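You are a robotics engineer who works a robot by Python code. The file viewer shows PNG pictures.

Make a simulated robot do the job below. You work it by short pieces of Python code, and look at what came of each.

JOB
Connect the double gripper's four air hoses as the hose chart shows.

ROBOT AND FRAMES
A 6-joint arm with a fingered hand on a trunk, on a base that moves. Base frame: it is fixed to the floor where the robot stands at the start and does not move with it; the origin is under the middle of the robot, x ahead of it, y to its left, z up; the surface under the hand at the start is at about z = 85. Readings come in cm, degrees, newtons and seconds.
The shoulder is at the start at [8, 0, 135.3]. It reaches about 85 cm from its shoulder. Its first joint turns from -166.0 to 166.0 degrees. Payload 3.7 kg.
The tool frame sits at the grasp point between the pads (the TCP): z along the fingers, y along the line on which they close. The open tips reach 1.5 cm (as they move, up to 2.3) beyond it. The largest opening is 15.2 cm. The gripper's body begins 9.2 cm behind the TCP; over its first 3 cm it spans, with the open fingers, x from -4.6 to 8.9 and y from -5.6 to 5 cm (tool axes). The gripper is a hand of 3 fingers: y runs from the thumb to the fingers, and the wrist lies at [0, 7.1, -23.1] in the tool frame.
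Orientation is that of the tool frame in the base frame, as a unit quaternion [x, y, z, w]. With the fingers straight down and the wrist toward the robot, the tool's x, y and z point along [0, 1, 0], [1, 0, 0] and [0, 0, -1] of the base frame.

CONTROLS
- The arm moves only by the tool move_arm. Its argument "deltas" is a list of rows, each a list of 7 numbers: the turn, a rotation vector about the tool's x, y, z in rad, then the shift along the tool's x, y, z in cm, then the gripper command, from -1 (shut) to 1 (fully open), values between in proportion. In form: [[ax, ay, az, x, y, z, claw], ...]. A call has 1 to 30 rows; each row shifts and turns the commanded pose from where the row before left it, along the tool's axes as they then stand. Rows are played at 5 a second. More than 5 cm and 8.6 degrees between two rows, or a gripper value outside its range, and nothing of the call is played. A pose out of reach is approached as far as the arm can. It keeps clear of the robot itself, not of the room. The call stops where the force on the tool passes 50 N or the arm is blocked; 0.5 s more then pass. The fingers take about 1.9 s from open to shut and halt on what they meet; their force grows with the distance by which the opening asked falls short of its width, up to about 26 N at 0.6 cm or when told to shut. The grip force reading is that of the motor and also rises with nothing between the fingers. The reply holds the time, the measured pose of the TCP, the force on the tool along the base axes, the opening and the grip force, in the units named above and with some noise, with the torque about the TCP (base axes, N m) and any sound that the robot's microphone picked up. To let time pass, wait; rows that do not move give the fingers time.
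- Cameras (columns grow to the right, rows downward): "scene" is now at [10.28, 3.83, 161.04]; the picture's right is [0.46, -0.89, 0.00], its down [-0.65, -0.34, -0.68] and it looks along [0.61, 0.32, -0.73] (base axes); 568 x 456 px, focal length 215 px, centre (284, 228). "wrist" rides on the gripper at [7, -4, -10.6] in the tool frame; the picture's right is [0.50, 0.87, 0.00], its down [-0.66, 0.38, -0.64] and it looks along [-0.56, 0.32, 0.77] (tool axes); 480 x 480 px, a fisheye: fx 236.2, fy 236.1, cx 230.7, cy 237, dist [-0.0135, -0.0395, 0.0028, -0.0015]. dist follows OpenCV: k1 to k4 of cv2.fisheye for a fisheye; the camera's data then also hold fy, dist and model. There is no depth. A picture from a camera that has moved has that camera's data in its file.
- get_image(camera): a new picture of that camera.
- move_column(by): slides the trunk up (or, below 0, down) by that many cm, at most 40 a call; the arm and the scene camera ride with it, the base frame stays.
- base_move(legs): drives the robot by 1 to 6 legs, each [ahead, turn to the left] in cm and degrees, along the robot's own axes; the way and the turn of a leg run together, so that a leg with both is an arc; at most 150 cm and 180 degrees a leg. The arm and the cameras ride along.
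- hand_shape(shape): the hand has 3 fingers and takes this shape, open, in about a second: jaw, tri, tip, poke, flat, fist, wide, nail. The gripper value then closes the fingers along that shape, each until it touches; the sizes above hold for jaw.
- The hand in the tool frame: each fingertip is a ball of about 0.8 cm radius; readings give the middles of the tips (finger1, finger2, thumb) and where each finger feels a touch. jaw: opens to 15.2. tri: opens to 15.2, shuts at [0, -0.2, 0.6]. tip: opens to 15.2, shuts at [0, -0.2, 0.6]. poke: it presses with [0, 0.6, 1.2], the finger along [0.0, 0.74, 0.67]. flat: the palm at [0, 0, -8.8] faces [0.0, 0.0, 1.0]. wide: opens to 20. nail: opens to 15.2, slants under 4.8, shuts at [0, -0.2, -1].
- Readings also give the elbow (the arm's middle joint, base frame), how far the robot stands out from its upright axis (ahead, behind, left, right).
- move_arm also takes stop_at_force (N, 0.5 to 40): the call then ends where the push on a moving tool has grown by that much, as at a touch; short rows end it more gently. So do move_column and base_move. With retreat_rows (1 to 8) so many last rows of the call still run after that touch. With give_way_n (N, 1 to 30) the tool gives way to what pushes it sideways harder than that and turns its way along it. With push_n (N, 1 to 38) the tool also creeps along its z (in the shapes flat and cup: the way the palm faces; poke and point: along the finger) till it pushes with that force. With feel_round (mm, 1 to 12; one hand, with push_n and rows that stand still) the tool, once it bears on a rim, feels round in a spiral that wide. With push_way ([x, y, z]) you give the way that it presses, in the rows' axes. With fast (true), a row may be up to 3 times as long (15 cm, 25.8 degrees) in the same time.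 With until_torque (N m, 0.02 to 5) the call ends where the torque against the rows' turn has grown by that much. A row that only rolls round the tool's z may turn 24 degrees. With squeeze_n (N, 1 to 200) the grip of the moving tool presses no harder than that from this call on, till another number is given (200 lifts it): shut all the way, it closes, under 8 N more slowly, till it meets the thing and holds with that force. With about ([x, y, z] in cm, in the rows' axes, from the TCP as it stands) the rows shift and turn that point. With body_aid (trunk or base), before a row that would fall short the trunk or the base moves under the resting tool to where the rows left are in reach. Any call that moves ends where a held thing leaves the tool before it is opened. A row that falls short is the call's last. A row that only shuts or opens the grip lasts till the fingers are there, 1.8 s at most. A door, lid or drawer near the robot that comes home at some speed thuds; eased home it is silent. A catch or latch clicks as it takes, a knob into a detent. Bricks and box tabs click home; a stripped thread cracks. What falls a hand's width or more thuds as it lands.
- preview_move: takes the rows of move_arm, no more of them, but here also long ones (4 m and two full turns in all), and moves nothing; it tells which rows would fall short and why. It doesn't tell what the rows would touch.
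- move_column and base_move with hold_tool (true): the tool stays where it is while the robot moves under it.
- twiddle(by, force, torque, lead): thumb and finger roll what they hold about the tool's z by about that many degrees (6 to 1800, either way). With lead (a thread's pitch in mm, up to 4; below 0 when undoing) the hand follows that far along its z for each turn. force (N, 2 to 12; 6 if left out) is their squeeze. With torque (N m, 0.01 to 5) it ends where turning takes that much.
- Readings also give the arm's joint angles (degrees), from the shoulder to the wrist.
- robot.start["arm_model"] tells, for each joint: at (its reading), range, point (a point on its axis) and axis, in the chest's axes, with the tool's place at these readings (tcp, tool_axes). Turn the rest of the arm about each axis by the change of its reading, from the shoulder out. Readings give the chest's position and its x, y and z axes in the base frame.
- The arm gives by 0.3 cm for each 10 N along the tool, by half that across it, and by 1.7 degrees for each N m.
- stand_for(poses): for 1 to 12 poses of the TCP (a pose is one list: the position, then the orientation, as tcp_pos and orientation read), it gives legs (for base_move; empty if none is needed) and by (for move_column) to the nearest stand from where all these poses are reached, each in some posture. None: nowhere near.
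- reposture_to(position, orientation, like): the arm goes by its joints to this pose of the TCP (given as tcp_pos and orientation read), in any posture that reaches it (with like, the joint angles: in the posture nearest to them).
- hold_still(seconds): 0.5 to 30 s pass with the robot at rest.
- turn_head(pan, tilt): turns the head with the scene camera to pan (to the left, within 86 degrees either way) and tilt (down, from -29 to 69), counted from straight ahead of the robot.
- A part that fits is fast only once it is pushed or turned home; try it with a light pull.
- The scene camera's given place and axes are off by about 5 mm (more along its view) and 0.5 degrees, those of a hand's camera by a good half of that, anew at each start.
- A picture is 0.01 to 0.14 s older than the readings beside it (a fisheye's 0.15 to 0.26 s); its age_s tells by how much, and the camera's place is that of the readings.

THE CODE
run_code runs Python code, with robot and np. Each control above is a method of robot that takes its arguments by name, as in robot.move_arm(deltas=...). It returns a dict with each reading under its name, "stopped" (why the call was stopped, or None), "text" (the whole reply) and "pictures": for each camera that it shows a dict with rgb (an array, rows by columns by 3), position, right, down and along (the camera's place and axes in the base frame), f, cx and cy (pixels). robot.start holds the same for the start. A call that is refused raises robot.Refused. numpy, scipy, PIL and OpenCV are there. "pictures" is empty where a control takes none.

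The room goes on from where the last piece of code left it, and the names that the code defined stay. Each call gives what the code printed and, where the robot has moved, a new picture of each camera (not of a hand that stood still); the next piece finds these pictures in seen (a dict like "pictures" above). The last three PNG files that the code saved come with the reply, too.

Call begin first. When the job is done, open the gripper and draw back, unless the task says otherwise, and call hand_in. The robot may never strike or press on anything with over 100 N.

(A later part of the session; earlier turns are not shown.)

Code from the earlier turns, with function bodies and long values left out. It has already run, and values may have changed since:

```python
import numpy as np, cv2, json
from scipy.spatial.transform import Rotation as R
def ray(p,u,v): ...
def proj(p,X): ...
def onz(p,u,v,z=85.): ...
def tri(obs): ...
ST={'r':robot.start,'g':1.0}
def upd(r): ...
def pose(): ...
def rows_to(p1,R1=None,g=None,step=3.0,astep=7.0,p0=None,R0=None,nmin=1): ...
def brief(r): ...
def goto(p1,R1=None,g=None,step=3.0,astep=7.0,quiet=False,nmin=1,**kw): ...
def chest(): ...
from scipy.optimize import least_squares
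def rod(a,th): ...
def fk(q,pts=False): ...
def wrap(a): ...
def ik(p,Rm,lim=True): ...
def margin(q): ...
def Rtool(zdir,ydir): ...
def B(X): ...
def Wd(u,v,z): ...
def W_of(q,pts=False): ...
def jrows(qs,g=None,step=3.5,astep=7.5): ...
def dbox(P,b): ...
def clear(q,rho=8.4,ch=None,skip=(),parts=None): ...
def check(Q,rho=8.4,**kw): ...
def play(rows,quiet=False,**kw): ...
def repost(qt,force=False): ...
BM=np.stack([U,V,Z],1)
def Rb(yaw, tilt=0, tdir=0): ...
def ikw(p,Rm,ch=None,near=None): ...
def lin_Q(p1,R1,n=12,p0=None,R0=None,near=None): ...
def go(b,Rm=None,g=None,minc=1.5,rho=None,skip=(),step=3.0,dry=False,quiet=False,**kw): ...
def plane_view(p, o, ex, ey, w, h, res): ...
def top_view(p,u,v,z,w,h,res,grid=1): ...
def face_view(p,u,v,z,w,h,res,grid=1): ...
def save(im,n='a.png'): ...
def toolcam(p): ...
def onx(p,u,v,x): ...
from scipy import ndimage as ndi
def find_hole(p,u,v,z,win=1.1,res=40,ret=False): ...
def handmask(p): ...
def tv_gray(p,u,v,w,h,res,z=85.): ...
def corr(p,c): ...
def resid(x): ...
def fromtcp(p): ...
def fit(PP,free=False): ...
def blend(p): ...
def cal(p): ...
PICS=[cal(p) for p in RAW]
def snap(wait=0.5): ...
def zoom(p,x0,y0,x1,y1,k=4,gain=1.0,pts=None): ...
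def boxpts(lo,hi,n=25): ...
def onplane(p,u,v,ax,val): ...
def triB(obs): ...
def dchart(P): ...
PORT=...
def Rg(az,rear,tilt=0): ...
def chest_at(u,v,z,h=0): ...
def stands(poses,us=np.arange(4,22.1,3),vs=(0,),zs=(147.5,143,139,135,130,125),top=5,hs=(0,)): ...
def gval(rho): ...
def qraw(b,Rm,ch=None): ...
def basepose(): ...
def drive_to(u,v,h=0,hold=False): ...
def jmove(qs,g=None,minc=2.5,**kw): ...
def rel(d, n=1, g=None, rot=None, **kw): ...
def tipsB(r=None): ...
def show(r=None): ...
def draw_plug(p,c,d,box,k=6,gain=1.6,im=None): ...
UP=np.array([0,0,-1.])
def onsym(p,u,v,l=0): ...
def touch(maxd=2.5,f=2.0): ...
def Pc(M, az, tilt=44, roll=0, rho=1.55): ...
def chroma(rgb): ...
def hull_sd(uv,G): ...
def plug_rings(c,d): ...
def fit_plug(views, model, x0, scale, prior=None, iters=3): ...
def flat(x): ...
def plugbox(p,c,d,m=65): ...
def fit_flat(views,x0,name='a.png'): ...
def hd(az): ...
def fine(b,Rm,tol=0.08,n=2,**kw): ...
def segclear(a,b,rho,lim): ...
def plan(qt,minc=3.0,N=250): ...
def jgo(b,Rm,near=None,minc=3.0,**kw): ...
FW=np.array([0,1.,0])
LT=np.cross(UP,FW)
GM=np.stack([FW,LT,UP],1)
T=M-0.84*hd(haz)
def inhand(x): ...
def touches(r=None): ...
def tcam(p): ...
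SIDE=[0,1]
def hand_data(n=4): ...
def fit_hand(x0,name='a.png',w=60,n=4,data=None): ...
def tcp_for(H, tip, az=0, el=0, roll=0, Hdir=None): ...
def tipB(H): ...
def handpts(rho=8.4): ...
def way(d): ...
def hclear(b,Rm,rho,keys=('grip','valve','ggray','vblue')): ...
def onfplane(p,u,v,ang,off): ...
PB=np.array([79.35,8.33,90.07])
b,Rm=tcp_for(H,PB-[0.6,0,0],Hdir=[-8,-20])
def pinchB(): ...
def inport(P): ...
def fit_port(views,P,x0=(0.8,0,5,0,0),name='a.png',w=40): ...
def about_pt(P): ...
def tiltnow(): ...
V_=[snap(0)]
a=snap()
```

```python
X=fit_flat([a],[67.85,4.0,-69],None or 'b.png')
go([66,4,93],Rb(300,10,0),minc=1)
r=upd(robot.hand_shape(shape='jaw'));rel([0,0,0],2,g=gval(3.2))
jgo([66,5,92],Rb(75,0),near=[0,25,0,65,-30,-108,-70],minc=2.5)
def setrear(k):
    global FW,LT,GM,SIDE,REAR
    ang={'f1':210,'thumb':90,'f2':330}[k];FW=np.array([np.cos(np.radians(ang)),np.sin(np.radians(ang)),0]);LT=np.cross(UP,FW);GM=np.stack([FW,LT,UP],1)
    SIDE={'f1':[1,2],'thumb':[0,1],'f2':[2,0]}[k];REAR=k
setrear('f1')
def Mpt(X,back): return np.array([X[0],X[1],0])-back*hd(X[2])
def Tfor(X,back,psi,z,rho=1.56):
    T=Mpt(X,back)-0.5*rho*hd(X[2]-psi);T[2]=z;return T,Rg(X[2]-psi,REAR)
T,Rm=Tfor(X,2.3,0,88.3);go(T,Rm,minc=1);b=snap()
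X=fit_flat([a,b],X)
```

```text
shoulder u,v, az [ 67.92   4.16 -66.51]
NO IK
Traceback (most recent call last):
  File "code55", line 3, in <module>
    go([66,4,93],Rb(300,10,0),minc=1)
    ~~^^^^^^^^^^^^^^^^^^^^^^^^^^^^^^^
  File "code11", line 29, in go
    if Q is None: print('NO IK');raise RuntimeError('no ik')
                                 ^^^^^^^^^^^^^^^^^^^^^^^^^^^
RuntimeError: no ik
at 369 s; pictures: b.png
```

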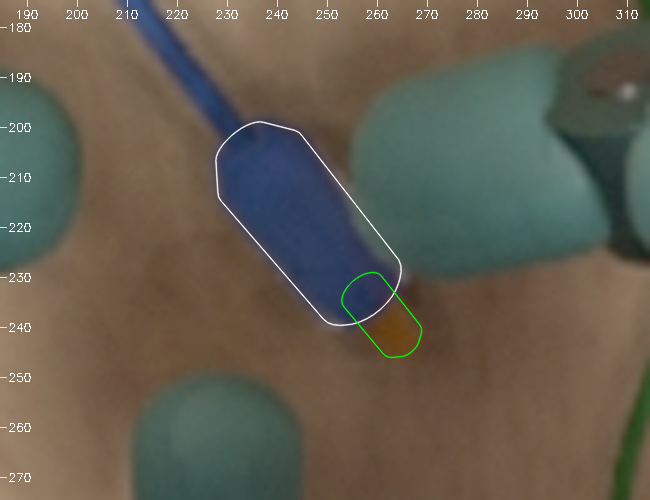

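```python
q=np.array(ST['r']['joint angles'],float);print(q)
jgo([68,3,95],Rb(280,5,0),minc=2.5)
r=upd(robot.hand_shape(shape='jaw'));rel([0,0,0],2,g=gval(3.2))
jgo([66.5,5,92],Rb(75,0),near=[0,25,0,65,-30,-108,-70],minc=2.5)
def setrear(k):
    global FW,LT,GM,SIDE,REAR
    ang={'f1':210,'thumb':90,'f2':330}[k];FW=np.array([np.cos(np.radians(ang)),np.sin(np.radians(ang)),0]);LT=np.cross(UP,FW);GM=np.stack([FW,LT,UP],1)
    SIDE={'f1':[1,2],'thumb':[0,1],'f2':[2,0]}[k];REAR=k
setrear('f1')
def Mpt(X,back): return np.array([X[0],X[1],0])-back*hd(X[2])
def Tfor(X,back,psi,z,rho=1.56):
    T=Mpt(X,back)-0.5*rho*hd(X[2]-psi);T[2]=z;return T,Rg(X[2]-psi,REAR)
T,Rm=Tfor(X,2.3,0,88.3);go(T,Rm,minc=1);b=snap()
X=fit_flat([b],X)
```

```text
[  11.1   33.5    0.    41.9   20.2 -110.3   31.4]
[[21.0, 24.0, 74.0, 38.0, -112.0, 67.0]]
clear ('table', (4.0, 'tip', 0)) 6
at [67.82  2.94 95.01] [20.7, 24.1, 0.0, 73.9, 38.2, -112.1, 67.3]
[[-1.0, 21.0, 73.0, -39.0, -102.0, -81.0]]
clear ('grip', (2.8, 'tip', 8)) 23
at [66.63  4.77 92.12] [-0.3, 21.2, 0.0, 72.4, -39.6, -102.2, -81.1]
clear ('table', (1.9, 'tip', 11)) q [  -2.   28.    0.   53.  -32. -105.  -54.]
at [66.78  7.09 88.24] F [-0.08 -0.18  0.2 ] open 4.71
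shoulder u,v, az [ 67.78   4.12 -67.57]
at 381 s; pictures: scene, wrist, a.png
```

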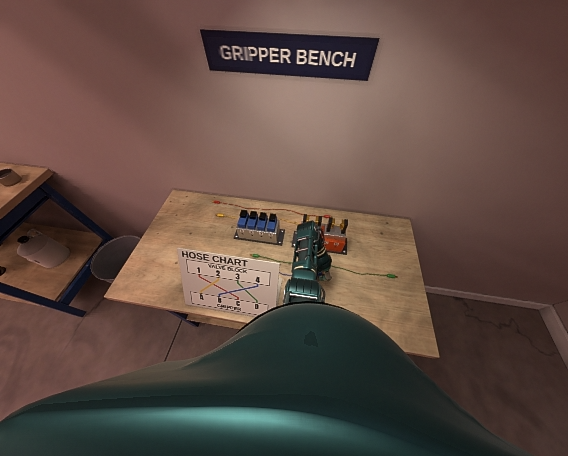

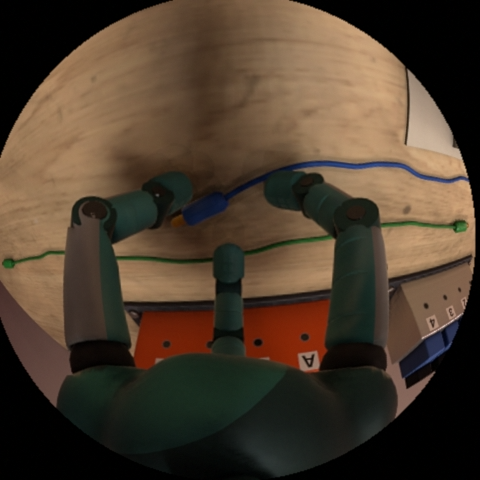

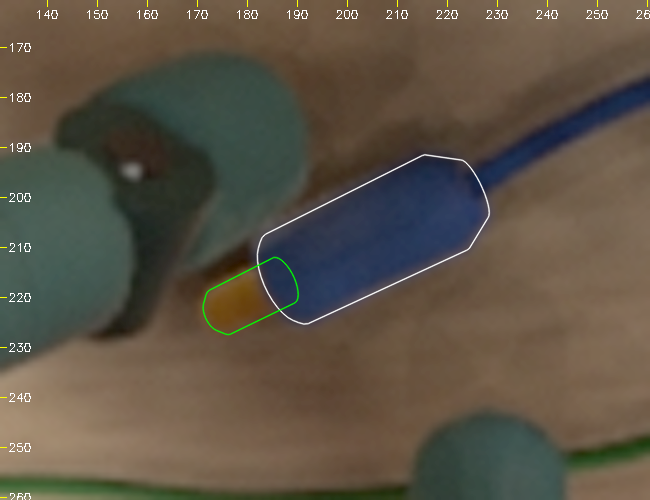

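```python
X=np.array([67.83,4.14,-67.3])
T,Rm=Tfor(X,2.25,22,87.9);go(T,Rm,g=gval(2.7),minc=0);rel([0,0,0],3)
T[2]=86.68;go(T,Rm,minc=0,step=0.2,stop_at_force=3);fine(T,Rm);show()
a=snap()
T,Rm=Tfor(X,2.25,2,86.68);goto(BM@T,R.from_matrix(Rm),astep=2,quiet=True);fine(T,Rm);b=snap();show()
X2=fit_flat([b],X,'b.png');print(T,tipsB())
save(np.hstack([zoom(x,150,150,310,280,5,1.5) for x in (a,b)]))
```

```text
clear ('table', (1.5, 'tip', 8)) q [   1.   34.    0.   40.  -21. -109.  -33.]
at [67.01  7.08 87.75] F [-0.12 -0.28  0.8 ] open 3.73
clear ('table', (0.2, 'tip', 11)) q [   1.   37.    0.   33.  -21. -104.  -31.]
at [67.    6.9  86.94] F [-0.61 -0.94 -0.4 ] open 3.75
stop None tcp [66.99  6.96 86.64] F [-0.33  1.01  2.7 ] M [0. 0. 0.] open 3.74 grip 0.1
    touch: [[2.19, 1.28, 1.64], [-2.27, 1.19, 1.62], -]
stop None tcp [66.65  6.99 86.9 ] F [ 0.69  0.36 -0.2 ] M [-0.03  0.05 -0.02] open 3.88 grip 0.1
    mean force: [0.01, -0.22, 0.23]
shoulder u,v, az [ 67.02   3.83 -68.98]
[66.69  6.95 86.68] [[65.75  9.49 86.32]
 [69.34  6.59 86.32]
 [64.95  4.85 86.29]]
at 390 s; pictures: scene, wrist, b.png, a.png
```

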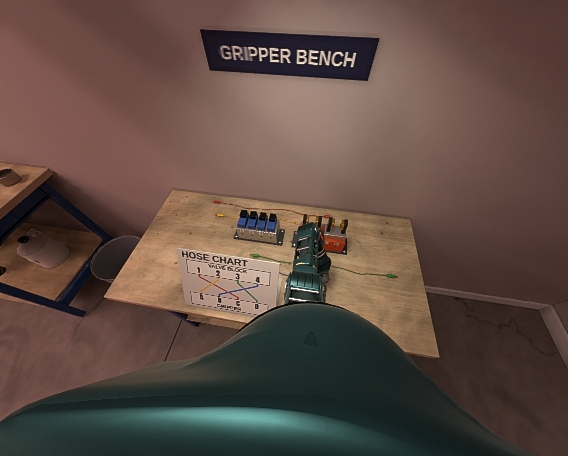

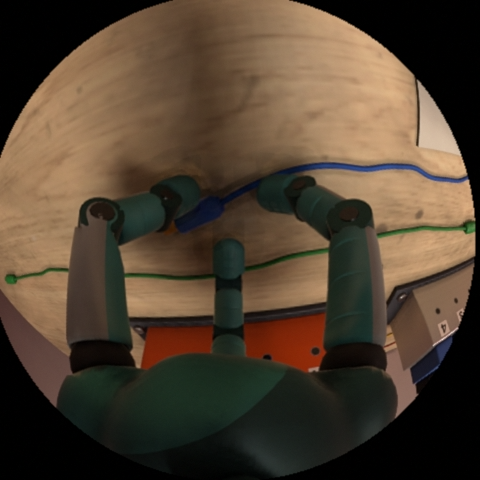

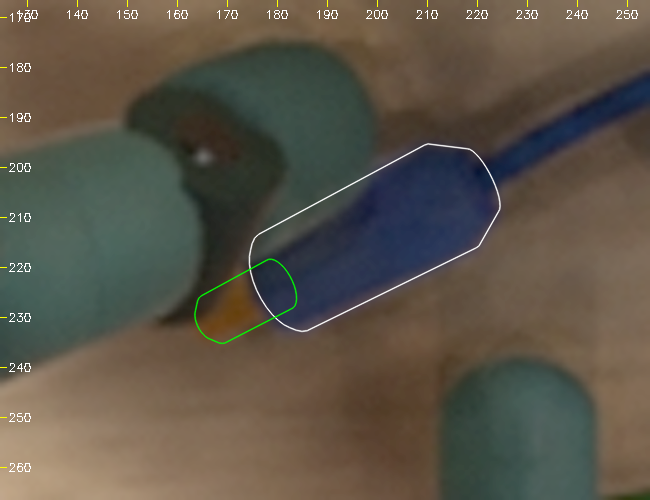

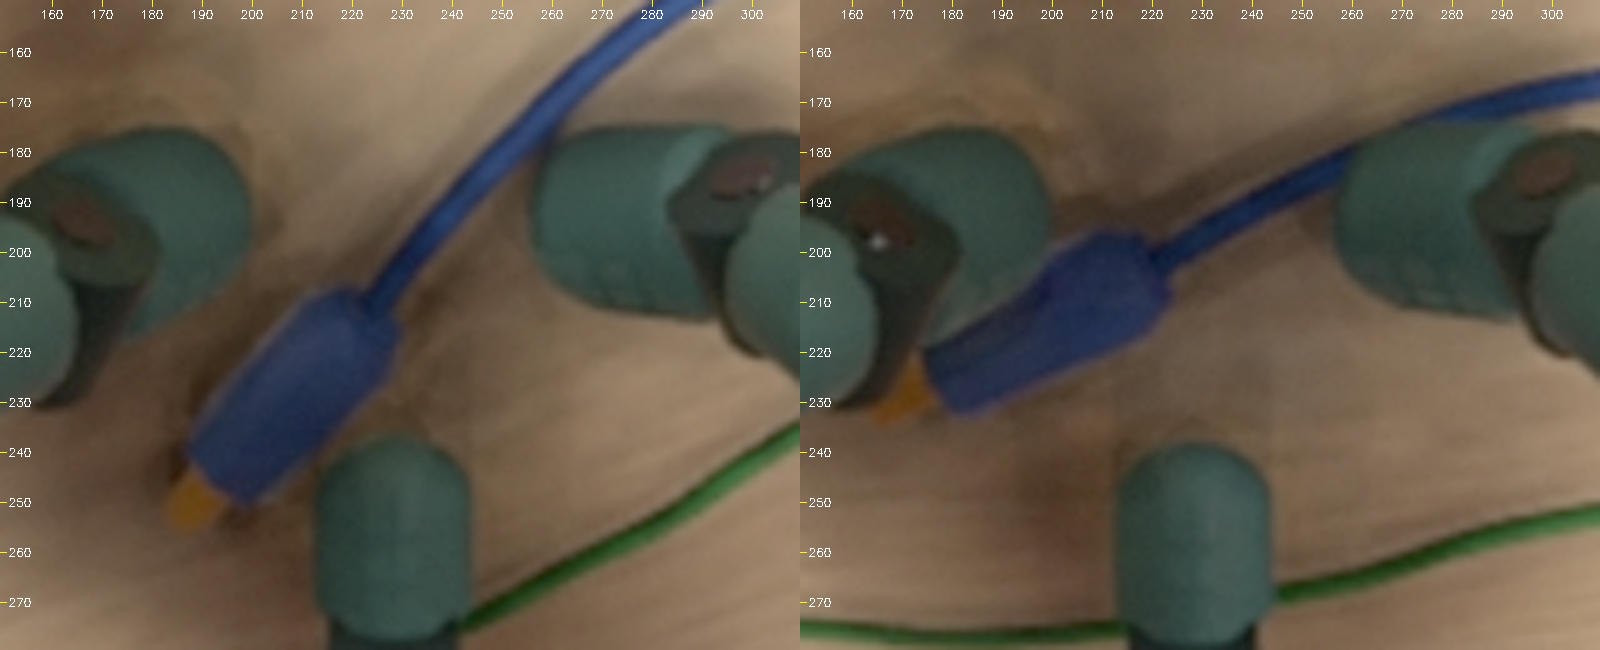

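```python
rel([0,0,0],2,g=gval(3.2));rel([0,0,3],4)
go([66,3,98],Rb(110,0))
def gus(P):
    out=np.full(len(P),99.)
    for v0 in(27.5,48.5):
        # triangular gusset: (50,85) (61.5,85) (55.5,101)
        n=np.array([16,6.]);n/=np.linalg.norm(n);d=np.maximum((P[:,[0,2]]-[61.5,85])@n,0);d=np.maximum(d,np.maximum(P[:,2]-101,0));d=np.where(P[:,0]<47+(P[:,2]-85)*.523,99,d)
        out=np.minimum(out,np.hypot(d,np.maximum(np.abs(P[:,1]-v0)-1,0)))
    return out
def dchart(P):
    a=np.array([47,85.]);b=np.array([59.3,108.5]);t=np.clip(((P[:,[0,2]]-a)@(b-a))/((b-a)@(b-a)),0,1)
    d=np.linalg.norm(P[:,[0,2]]-(a+t[:,None]*(b-a)),axis=1);dv=np.maximum(np.maximum(19.7-P[:,1],P[:,1]-56),0)
    return np.minimum(np.hypot(np.maximum(d-0.4,0),dv),gus(P))
ST['r']['shape']
for tilt in(45,55):
  print('greenR->D',tilt);_=stands([Pc([71.5,-24.3,86],-90,tilt),Pc([70,-12,91],-45,tilt),Pc([74,-.5,90],0,tilt),Pc([77,-.5,90],0,tilt)],vs=(-30,-20,-10,0,12),zs=(147.5,140,135,130,125,120),top=3)
  print('greenL');_=stands([Pc([71.5,33.3,86],90,tilt)],vs=(-20,-10,0,12),zs=(147.5,140,135,130,125,120),top=2)
for k,rolls,vs in(('4',(40,55),(-30,-20,-10,0)),('3',(55,70),(-30,-20,-10,0)),('2',(70,-70),(-30,-20,-10,80,90,100)),('1',(-55,-70),(70,80,90,100))):
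  for roll in rolls:
    print(k,roll);_=stands([Pc([74.5,PORT[k][1],90],0,52,roll),Pc([77,PORT[k][1],90],0,52,roll)],us=(10,16,21),vs=vs,zs=(147.5,140,132,124,116),top=1)
```

```text
clear ('table', (3.9, 'tip', 0)) q [   3.   13.    0.   97.  -36.  -92. -121.]
at [65.82  2.94 98.2 ] F [0.52 0.21 0.8 ] open 4.86
greenR->D 45
(25.8, 10.3, (np.float64(10.0), -10, 135, 0), [[1, 32, 61, -21, -59, 141], [-5, 16, 98, 7, -75, 97], [-5, 23, 85, 32, -84, 54], [-4, 28, 76, 33, -81, 52]])
(25.8, 10.3, (np.float64(13.0), -10, 140, 0), [[1, 27, 59, -23, -52, 144], [-5, 9, 97, 7, -67, 96], [-5, 17, 84, 33, -78, 51], [-5, 22, 76, 33, -76, 49]])
(25.8, 10.3, (np.float64(13.0), -10, 135, 0), [[1, 26, 72, -20, -63, 139], [-5, 11, 105, 7, -77, 97], [-5, 18, 93, 32, -87, 56], [-5, 23, 85, 32, -84, 54]])
greenL
(4.2, 1.7, (np.float64(22.0), -10, 125, 0), [[-32, 54, 39, 37, -110, -4]])
(np.float64(4.0), 1.7, (np.float64(19.0), -10, 120, 0), [[-30, 65, 26, 36, -110, -7]])
greenR->D 55
(20.5, 8.2, (np.float64(7.0), -20, 125, 0), [[-14, 42, 58, -36, -72, 150], [-22, 26, 99, -11, -81, 107], [-18, 29, 91, 24, -81, 65], [-17, 34, 82, 25, -78, 63]])
(20.5, 8.2, (np.float64(7.0), -10, 130, 0), [[-3, 39, 53, -33, -60, 145], [-8, 19, 99, -1, -73, 96], [-5, 23, 90, 32, -80, 51], [-4, 29, 81, 32, -77, 49]])
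(20.5, 8.2, (np.float64(7.0), -10, 125, 0), [[-3, 39, 64, -30, -69, 138], [-8, 23, 105, -1, -83, 96], [-5, 26, 96, 31, -88, 56], [-4, 31, 88, 32, -85, 54]])
greenL
(-1.0, -0.4, (np.float64(16.0), 0, 125, 0), [[-17, 56, 29, 39, -110, -25]])
(-1.0, -0.4, (np.float64(19.0), -10, 120, 0), [[-28, 58, 36, 44, -110, -10]])
4 40
(3.5, 1.4, (10, -20, 124, 0), [[-39, 42, 53, 58, -31, 61], [-37, 48, 41, 69, -30, 49]])
4 55
(8.2, 3.3, (10, -10, 124, 0), [[-27, 28, 70, 85, -40, 46], [-25, 32, 61, 89, -41, 40]])
3 55
(5.0, 2.0, (10, -20, 116, 0), [[-41, 46, 53, 77, -26, 52], [-39, 52, 40, 90, -27, 37]])
3 70
(1.0, 0.4, (10, -20, 116, 0), [[-40, 46, 43, 126, -30, 10], [-38, 55, 22, 136, -39, -2]])
2 70
(-3.8, -1.5, (10, -10, 116, 0), [[-35, 36, 61, 109, -31, 30], [-33, 42, 51, 116, -34, 23]])
2 -70
(-11.0, -4.4, (21, 80, 116, 0), [[43, 27, 104, -5, -92, -16], [41, 30, 100, -6, -90, -14]])
1 -55
(-11.8, -4.7, (10, 70, 140, 0), [[23, 26, 59, -7, -57, 11], [22, 32, 49, -8, -53, 14]])
1 -70
(-7.5, -3.0, (10, 80, 132, 0), [[30, 31, 61, -16, -55, 3], [29, 36, 51, -18, -51, 7]])
at 394 s; pictures: scene, wrist
```

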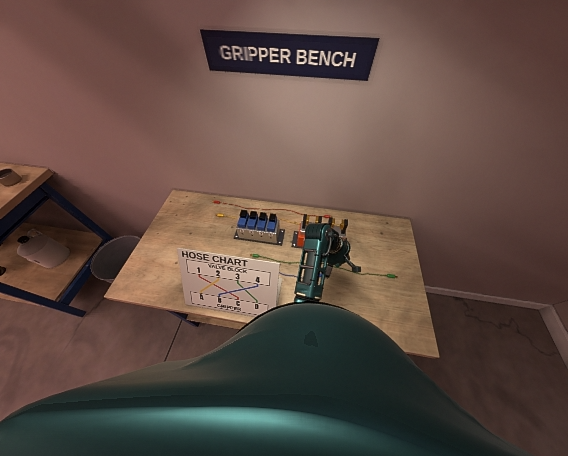

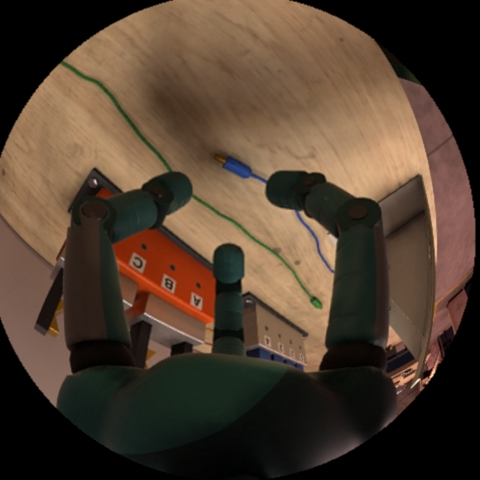

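```python
go([70,0,117],Rb(120,25,0))
drive_to(13.5,-10)
r=upd(robot.move_column(by=-10));print(B(chest()[0]))
b,Rm=Pc([71.5,-24.3,90.5],-90,47)
jgo(b,Rm,near=[1,26,0,70,-20,-60,140],minc=3)
a=snap()
save(top_view(a,71.5,-24,85.7,14,10,60))
```

```text
clear ('chart', (10.3, 'fore', 0)) q [  10.   18.    0.  129.  -26.  -95. -137.]
at [ 70.11   0.11 116.92] F [-0.42  0.29  0.6 ] open 4.86
drive clearance 5.4
None [14.  -9.9  2.7] [ 65.97 -18.7  116.87] [9.8, 17.8, 0.0, 129.4, -25.8, -95.0, -137.2]
[ 14.12  -9.92 137.62]
[[3.0, 24.0, 78.0, -21.0, -67.0, 137.0]]
clear ('table', (4.0, 'tip', 34)) 35
at [ 71.35 -24.21  91.44] [2.9, 23.3, 0.0, 78.7, -21.6, -67.1, 137.5]
at 414 s; pictures: scene, wrist, a.png
```

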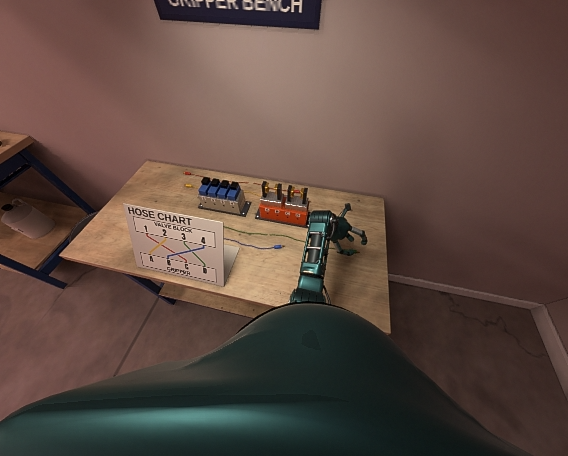

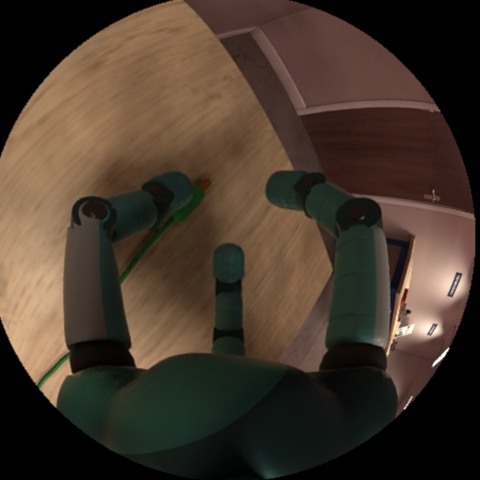

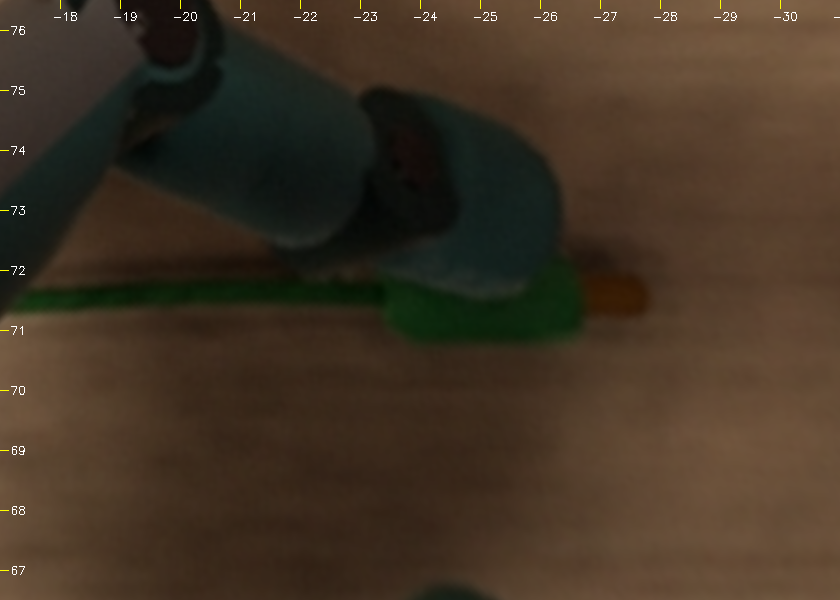

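```python
setrear('f1')
b,Rm=Pc([71.5,-23.8,88],-90,50);go(b,Rm,minc=0.5);a2=snap()
X=fit_flat([a2],[71.55,-26.6,-90],'b.png')
def Cpose(X,back,z,tilt=50):
    M=Mpt(X,back);M[2]=z;return Pc(M,X[2],tilt)
b,Rm=Cpose(X,2.2,87.3);go(b,Rm,g=gval(2.4),minc=-1);rel([0,0,0],3);fine(b,Rm)
r=touch(1.6);print(tipsB())
a=snap();save(zoom(a,140,140,310,290,5,1.6))
```

```text
clear ('table', (1.5, 'tip', 11)) q [  1.  24.   0.  71. -27. -61. 142.]
at [ 71.53 -23.62  88.95] F [-0.03  0.45 -0.1 ] open 4.86
shoulder u,v, az [ 71.66 -26.48 -89.5 ]
clear ('table', (0.8, 'tip', 11)) q [  2.  24.   0.  70. -26. -59. 141.]
at [ 71.55 -24.53  88.3 ] F [0.38 0.38 1.  ] open 3.71
  z 87.24 open 3.22 [[2.1, 1.29, 0.64], [-2.11, 1.22, 0.59], [-0.02, -2.41, 0.64]] ['mean force: [0.2, 0.08, 1.29]', 'touch: [-, -, [-0.47, -2.67, 1.57]]']
[[ 71.6  -26.44  88.7 ]
 [ 69.53 -24.04  85.93]
 [ 73.72 -24.03  85.9 ]]
at 422 s; pictures: scene, wrist, b.png, a.png
```

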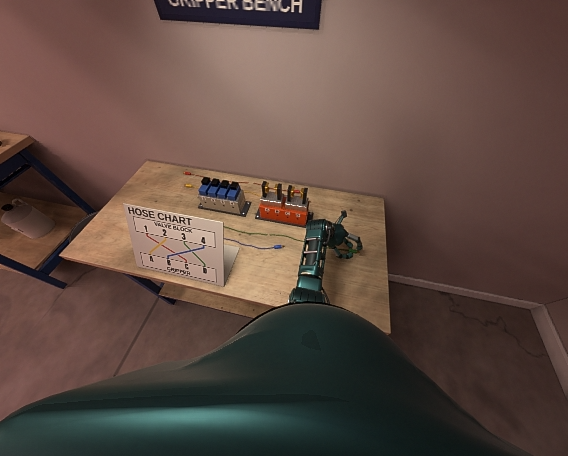

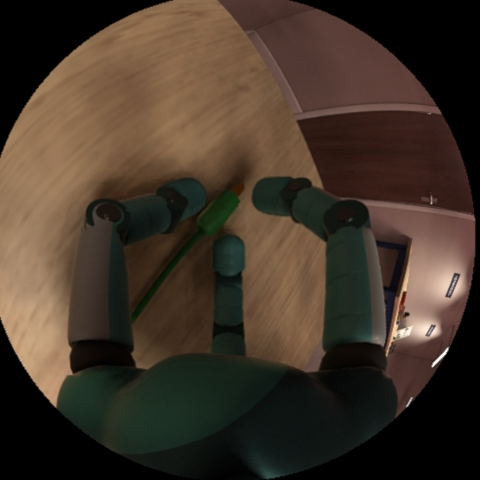

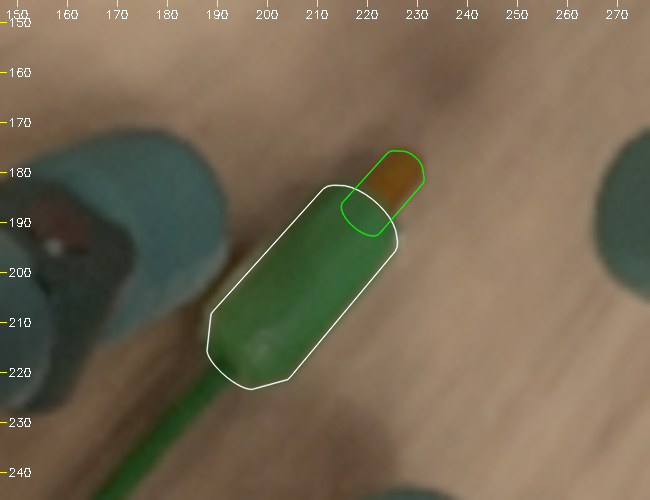

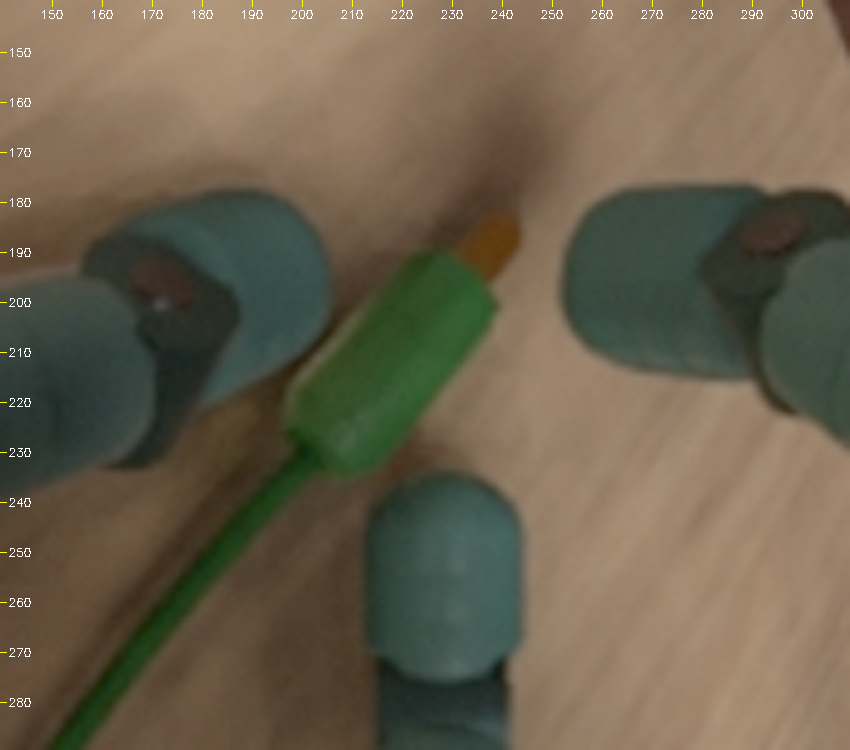

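```python
rel([0,0,0],3,g=gval(2.05),squeeze_n=4);rel([0,0,-0.3],5,stop_at_force=1.5);show();print(np.round(tipsB(),2).tolist())
rel([0,0,0],3,g=gval(1.75));rel([0,0,-0.25],5,stop_at_force=1.5);show();print(np.round(tipsB(),2).tolist())
rel([0,0,0],4,g=gval(1.45));show();print(np.round(tipsB(),2).tolist())
a=snap();show();print(np.round(tipsB(),2).tolist())
rel([0,0,0.8],4);b=snap();show();print(np.round(tipsB(),2).tolist())
save(np.hstack([zoom(x,160,150,300,280,6,1.6) for x in (a,b)]))
```

```text
stop stopped in row 5: the force on the tool changed by as much as was asked; the commanded pose now lies on the row's line, as far along as the tool got tcp [ 71.51 -24.47  87.2 ] F [ 0.07 -1.12  1.5 ] M [ 0.02 -0.06 -0.01] open 2.57 grip 0.0
    touch: [-, -, [-0.5, -2.14, 1.68]]
    stopped in row 5: the force on the tool changed by as much as was asked; the commanded pose now lies on the row's line, as far along as the tool got
[[71.56, -26.3, 88.41], [69.67, -24.25, 85.93], [73.21, -24.22, 86.06]]
stop None tcp [ 71.58 -24.32  87.03] F [-0.19 -0.46  0.7 ] M [-0.01  0.    0.02] open 1.78 grip 0.5
    touch: [-, [-1.11, 0.16, 0.61], [-0.39, -1.08, 0.63]]
[[71.61, -25.81, 87.92], [70.2, -24.28, 86.04], [73.0, -24.26, 85.97]]
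stop None tcp [ 71.58 -24.32  87.01] F [0.39 0.92 0.3 ] M [-0.02 -0.01 -0.03] open 1.56 grip 2.8
    mean force: [0.08, 0.17, 0.37]
    touch: [-, [-1.1, 0.17, 0.75], [-0.41, -1.11, 0.68]]
[[71.59, -25.44, 87.56], [70.22, -24.33, 86.09], [72.98, -24.27, 85.99]]
stop None tcp [ 71.59 -24.32  87.01] F [ 0.22  0.01 -0.4 ] M [-0.    0.02  0.01] open 1.56 grip 3.4
    mean force: [-0.35, 0.73, 0.41]
    touch: [-, [-1.11, -0.01, 0.69], [-0.35, -1.05, 0.64]]
[[71.6, -25.45, 87.56], [70.23, -24.33, 86.09], [72.99, -24.28, 85.99]]
stop None tcp [ 71.49 -24.51  87.73] F [-0.09  0.04 -0.2 ] M [-0.01  0.    0.02] open 1.56 grip 2.6
    mean force: [-0.04, -0.18, -0.2]
    touch: [-, [-1.1, 0.1, 0.69], [-0.33, -1.11, 0.73]]
[[71.5, -25.63, 88.28], [70.13, -24.52, 86.81], [72.89, -24.46, 86.71]]
at 431 s; pictures: scene, wrist, a.png
```

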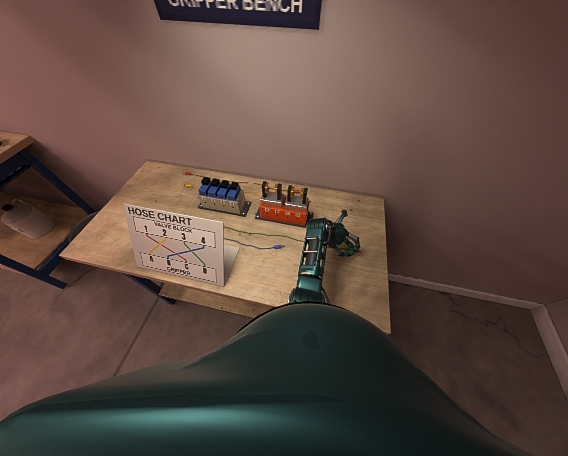

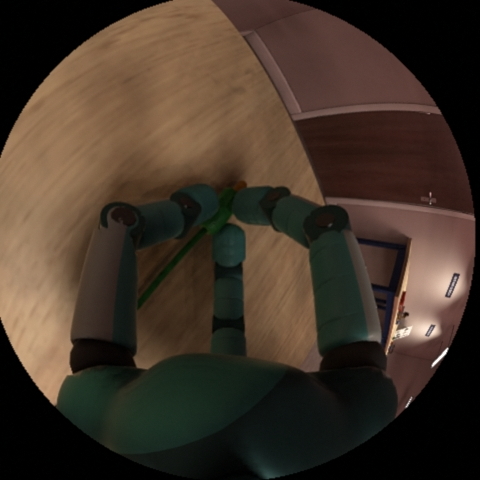

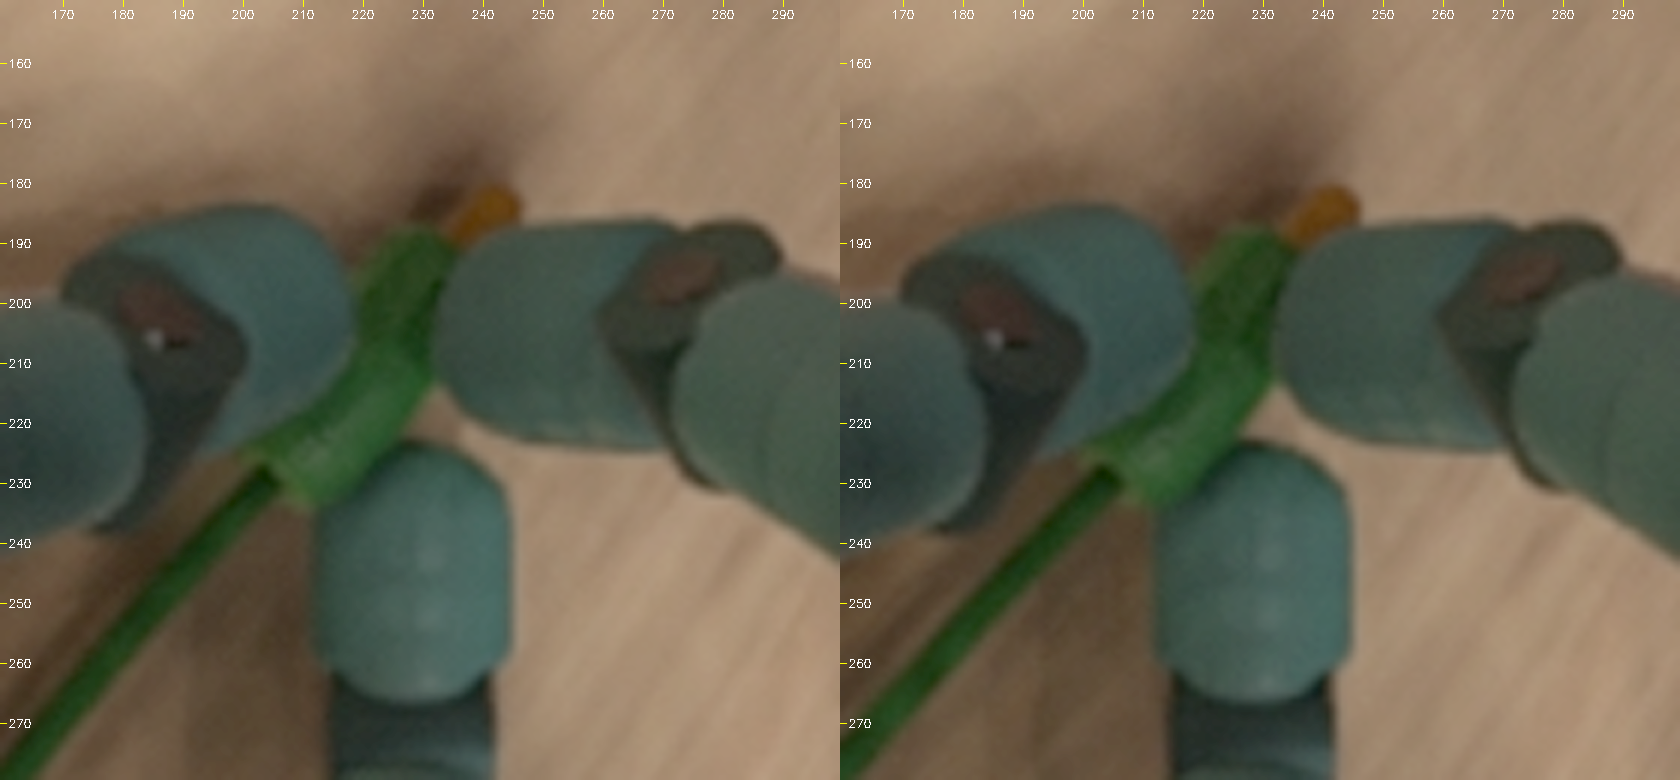

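```python
def setC():
    global FW,LT,GM,SIDE,REAR
    FW=np.array([np.cos(np.radians(30)),np.sin(np.radians(30)),0]);LT=np.cross(UP,FW);GM=np.stack([FW,LT,UP],1);SIDE=[1,2];REAR='C'
def Pc(M,az,tilt=44,roll=0,rho=1.55):
    a=np.radians(az);ax=BM@np.array([np.cos(a),np.sin(a),0]);f=np.array([-np.cos(np.radians(30)),-.5,0])
    Rm=rod(ax,np.radians(roll))@Rg(az,'C',tilt)
    return np.array(M,float)-BM.T@Rm@(f*0.5*rho+[0,0,0.6]),Rm
def hand_data(n=4):
    Tt=[]
    for i in range(n):
        r=upd(robot.hold_still(seconds=0.5));t=touches(r)
        if t[SIDE[0]] is not None and t[SIDE[1]] is not None: Tt.append([t[SIDE[0]],t[SIDE[1]]])
    a=snap(0);return a,(np.mean(Tt,0) if Tt else None),t[3-sum(SIDE)]
setC()
rel([0,0,2.5],5)
# the plug's pose in the hand as it was picked
p,Rc=a['tcp'],R.from_quat(a['quat']);c,d=flat(X);c=GM.T@Rc.inv().apply(c-p);d=GM.T@Rc.inv().apply(d)
H0=np.array([*c,np.degrees(np.arctan2(d[1],d[0])),np.degrees(np.arcsin(d[2]))]);print(H0)
aa,Tt,th=hand_data();c,d=inhand(H0);print(-(Tt-c)@d,[GM.T@(t-c-d*((t-c)@d)) for t in Tt])
save(draw_plug(tcam(aa),c,d,plugbox(tcam(aa),c,d),7),'b.png')
```

```text
[  0.4    0.04  -2.49  -0.29 -49.59]
[2.2  2.17] [array([ 0.13, -0.69,  0.12]), array([0.17, 0.64, 0.14])]
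at 434 s; pictures: scene, wrist, b.png
```

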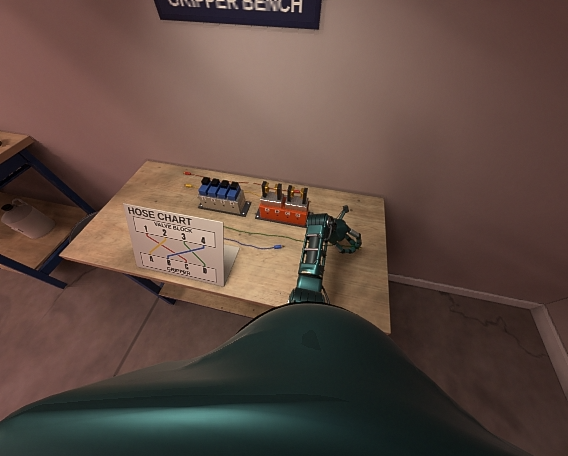

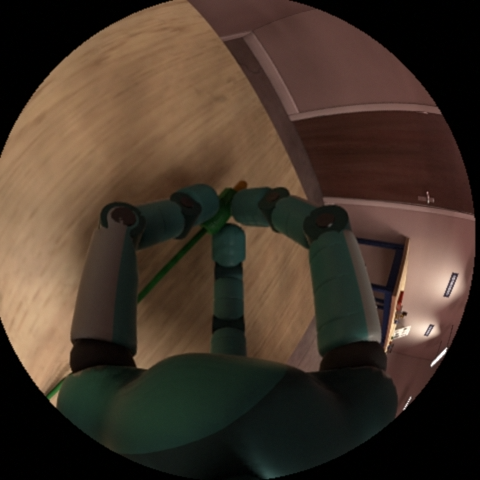

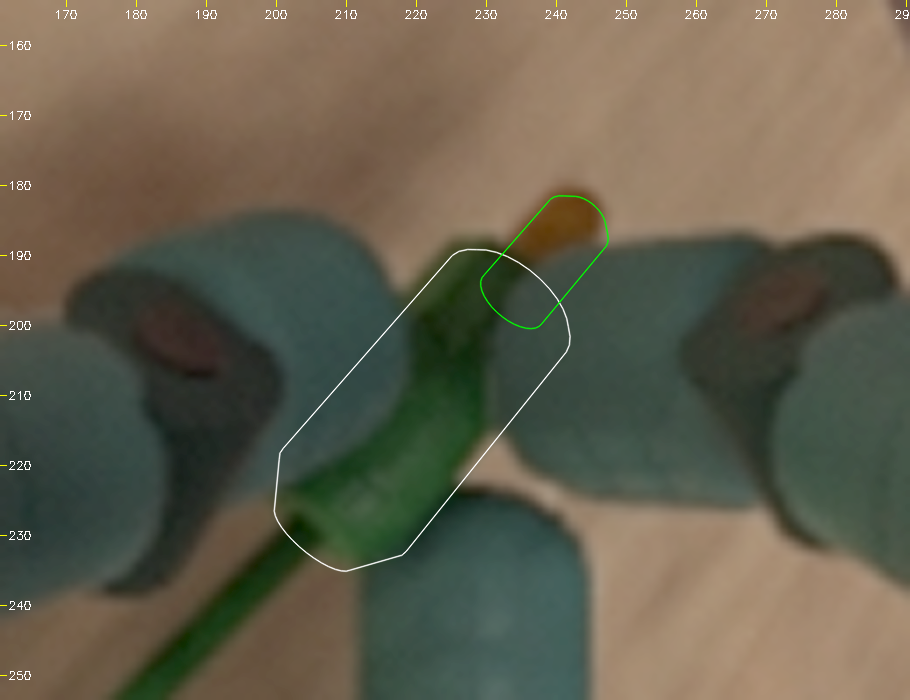

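```python
H=H0.copy()
for tip,az in(([69,-24,90],-70),([66,-15,90.5],-40),([69,-5,90.5],-10),([75,-0.5,90.1],0)):
    b,Rm=tcp_for(H,tip,az);go(b,Rm,minc=1,step=1.5)
PD=np.array([79.35,-0.48,90.07])
b,Rm=tcp_for(H,PD-[1.0,0,0]);go(b,Rm,minc=0.5,step=.5,stop_at_force=3);fine(b,Rm)
aa,Tt,th=hand_data(2);c,d=inhand(H);print(-(Tt-c)@d,[GM.T@(t-c-d*((t-c)@d)) for t in Tt]);print(tipB(H))
for k in 'ABCD': print(k,(lambda h:None if h is None else h[1])(find_hole(aa,*PORT[k])))
im=zoom(aa,190,140,300,240,8,1.6,pts=proj(aa,BM@PD));save(draw_plug(tcam(aa),c,d,(190,140,300,240),8,im=im))
```

```text
clear ('table', (3.5, 'tip', 0)) q [  1.   9.   0.  99. -11. -67. 117.]
at [ 67.63 -20.76  91.5 ] F [-1.05 -0.43  0.1 ] open 1.58
clear ('table', (4.7, 'tip', 0)) q [ -1.  -6.   0. 117.   9. -70.  89.]
at [ 63.31 -12.8   91.58] F [-0.06  0.89 -0.3 ] open 1.58
clear ('table', (4.8, 'tip', 0)) q [ -1.  -3.   0. 114.  28. -79.  60.]
at [65.75 -4.53 91.93] F [-0.02 -0.32 -1.  ] open 1.53
clear ('table', (4.6, 'tip', 10)) q [ -2.   8.   0. 100.  32. -80.  52.]
at [71.66 -0.46 91.33] F [ 0.09 -0.04  1.  ] open 1.52
clear ('grip', (2.1, 'tip', 11)) q [ -2.  14.   0.  92.  33. -79.  50.]
at [74.92 -0.75 91.42] F [-0.08 -0.18  0.2 ] open 1.52
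[2.19 2.19] [array([ 0.13, -0.67,  0.12]), array([0.15, 0.75, 0.12])]
(array([78.28, -0.61, 90.09]), array([ 1., -0.,  0.]))
A [79.35 12.71 90.16]
B [79.35  8.34 90.17]
C [79.35  3.96 90.18]
D [79.35 -0.4  90.18]
at 445 s; pictures: scene, wrist, a.png
```

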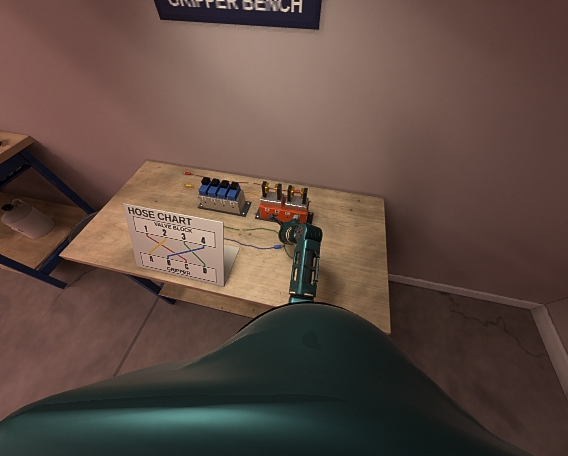

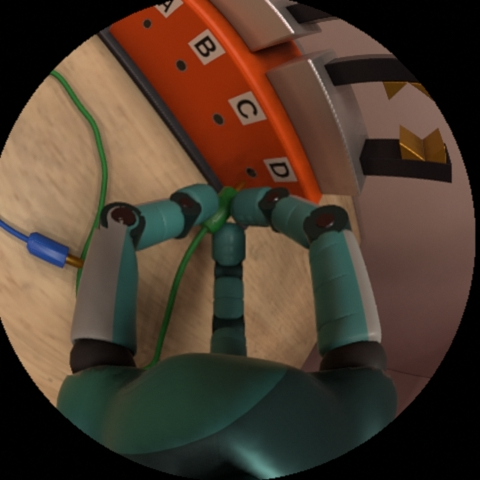

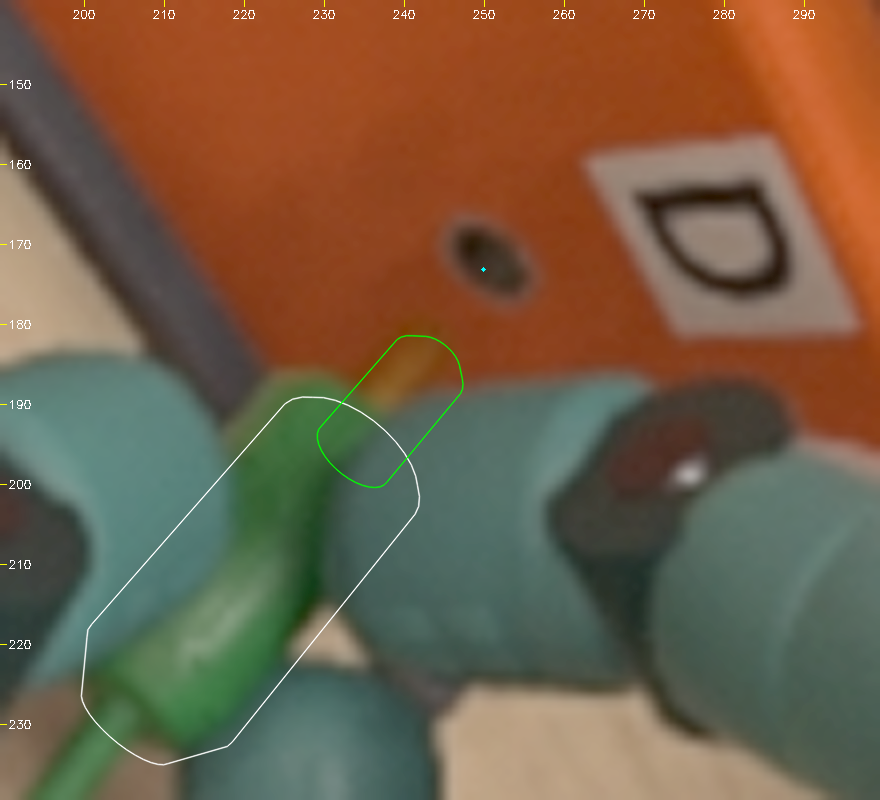

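```python
def fingermask(p):
    C=chroma(p['rgb']);fm=(C[...,0]>-0.62)&(C[...,1]>-0.27)&(C[...,1]<0.12)&(C[...,0]<0.03)
    return ndi.binary_dilation(ndi.binary_opening(fm,iterations=2),iterations=2)
def fit_plug(views,model,x0,scale,prior=None,iters=3,face=None,ws=1.0):
    x=np.array(x0,float)
    for it in range(iters):
        D=[]
        for p in views:
            b,s=plug_rings(*model(x));ub,us=proj(p,b),proj(p,s);al=np.vstack([ub,us])
            lo=np.maximum(al.min(0)-11,0).astype(int);hi=np.minimum(al.max(0)+11,479).astype(int)
            gx,gy=np.meshgrid(np.arange(lo[0],hi[0]),np.arange(lo[1],hi[1]));G=np.stack([gx.ravel(),gy.ravel()],1).astype(float)
            fm=fingermask(p)[gy,gx].ravel();C=chroma(p['rgb'])[gy,gx].reshape(-1,2);sb,ss=hull_sd(ub,G),hull_sd(us,G);sd=np.minimum(sb,ss)
            ok=(~fm)&(sd<6)
            cb=np.median(C[ok&(sb<-2.5)],0);k=ok&(ss<-1.5)&(sb>1.5);cs=np.median(C[k],0) if k.sum()>5 else np.array([.5,-1.2])
            good=((~fm)&(sd>(4.5 if it==0 else 3))&(np.linalg.norm(C-cb,axis=1)>0.35)).reshape(gx.shape).astype(np.float32)
            Ci=C.reshape(*gx.shape,2).astype(np.float32);bg=cv2.GaussianBlur(Ci*good[...,None],(0,0),2)+1e-3*cv2.GaussianBlur(Ci*good[...,None],(0,0),8)
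            bg=(bg/(cv2.GaussianBlur(good,(0,0),2)+1e-3*cv2.GaussianBlur(good,(0,0),8)+1e-12)[...,None]).reshape(-1,2)
            wgt=np.where((ss<4)&(sb>2),ws,1.0)
            D.append((p,G[ok],C[ok],cb,cs,bg[ok],wgt[ok]))
        def rs(x):
            out=[];c,d=model(x);b,s=plug_rings(c,d)
            for p,G,C,cb,cs,cg,wg in D:
                w=1.6 if it==0 else 0.9
                mb=1/(1+np.exp(np.clip(hull_sd(proj(p,b),G)/w,-30,30)));ms=1/(1+np.exp(np.clip(hull_sd(proj(p,s),G)/w,-30,30)))
                if (p['position']-c)@d>0: mb=mb*(1-ms)
                else: ms=ms*(1-mb)
                out.append((wg[:,None]*(C-cg-mb[:,None]*(cb-cg)-ms[:,None]*(cs-cg))).ravel())
            if prior is not None: out.append(prior(x))
            return np.concatenate(out)
        x=least_squares(rs,x,x_scale=scale,loss='soft_l1',f_scale=0.2,max_nfev=25).x
    return x
def track(p,H0,Mt,x0=(0,0,0,0),ws=1.0,name='a.png',hole=None,wp=1.0):
    # plug turned about the pinch Mt (tool frame), slid along its axis and off it
    c0,d0=inhand(H0);s0=(Mt-c0)@d0;M0=c0+s0*d0
    def m(x):
        d=inhand([0,0,0,H0[3]+x[0],H0[4]+x[1]])[1];up=np.cross(d0,LT)
        return M0+up*x[3]+d*(x[2]-s0),d
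    x=fit_plug([tcam(p)],m,x0,[2,2,.1,.1],prior=lambda x:np.repeat([x[3]*0.8,x[1]*0.01*wp,x[0]*0.003],30),iters=4,ws=ws)
    c,d=m(x);cg,dg=GM.T@c,GM.T@d;Hn=np.array([*cg,np.degrees(np.arctan2(dg[1],dg[0])),np.degrees(np.arcsin(dg[2]))])
    print('dyaw, dpitch, slide, rise',x,'H',Hn)
    if name:
        bx=plugbox(tcam(p),c,d);im=zoom(p,*bx,7,1.6,pts=None if hole is None else proj(p,BM@hole));save(draw_plug(tcam(p),c,d,bx,7,im=im),name)
    return Hn
def aim(p,H,P):
    # offset from where the plug's axis meets the face to the hole, both taken from picture p
    t=tcam(p);Ct=np.stack([t['right'],t['down'],t['along']],1);Cw=np.stack([p['right'],p['down'],p['along']],1);Rw=Cw@Ct.T
    c,d=inhand(H);tip=B(p['position']+Rw@(c+1.25*d-t['position']));dB=B(Rw@d)
    h=find_hole(p,*P);hp=np.array(P) if h is None else h[1]
    print('tip',tip,'dir',np.degrees(dB[1:]),'hole',hp,'(seen)' if h is not None else '(map)','offset',hp-tip);return hp-tip
Mt=Tt.mean(0)
print('just after the pick:');_=track(PICS[-2],H0,Mt,name='b.png')
H=track(aa,H0,Mt,ws=0.5,hole=PD);e=aim(aa,H,PD)
```

```text
just after the pick:
dyaw, dpitch, slide, rise [-1.25 -2.42  0.04  0.02] H [  0.37   0.01  -2.57  -1.54 -52.01]
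dyaw, dpitch, slide, rise [ 5.24 -0.77  0.13 -0.04] H [  0.42   0.17  -2.64   4.95 -50.37]
tip [78.45 -0.44 90.04] dir [ 3.08 -0.61] hole [79.35 -0.4  90.18] (seen) offset [0.9  0.04 0.15]
at 445 s; pictures: b.png, a.png
```

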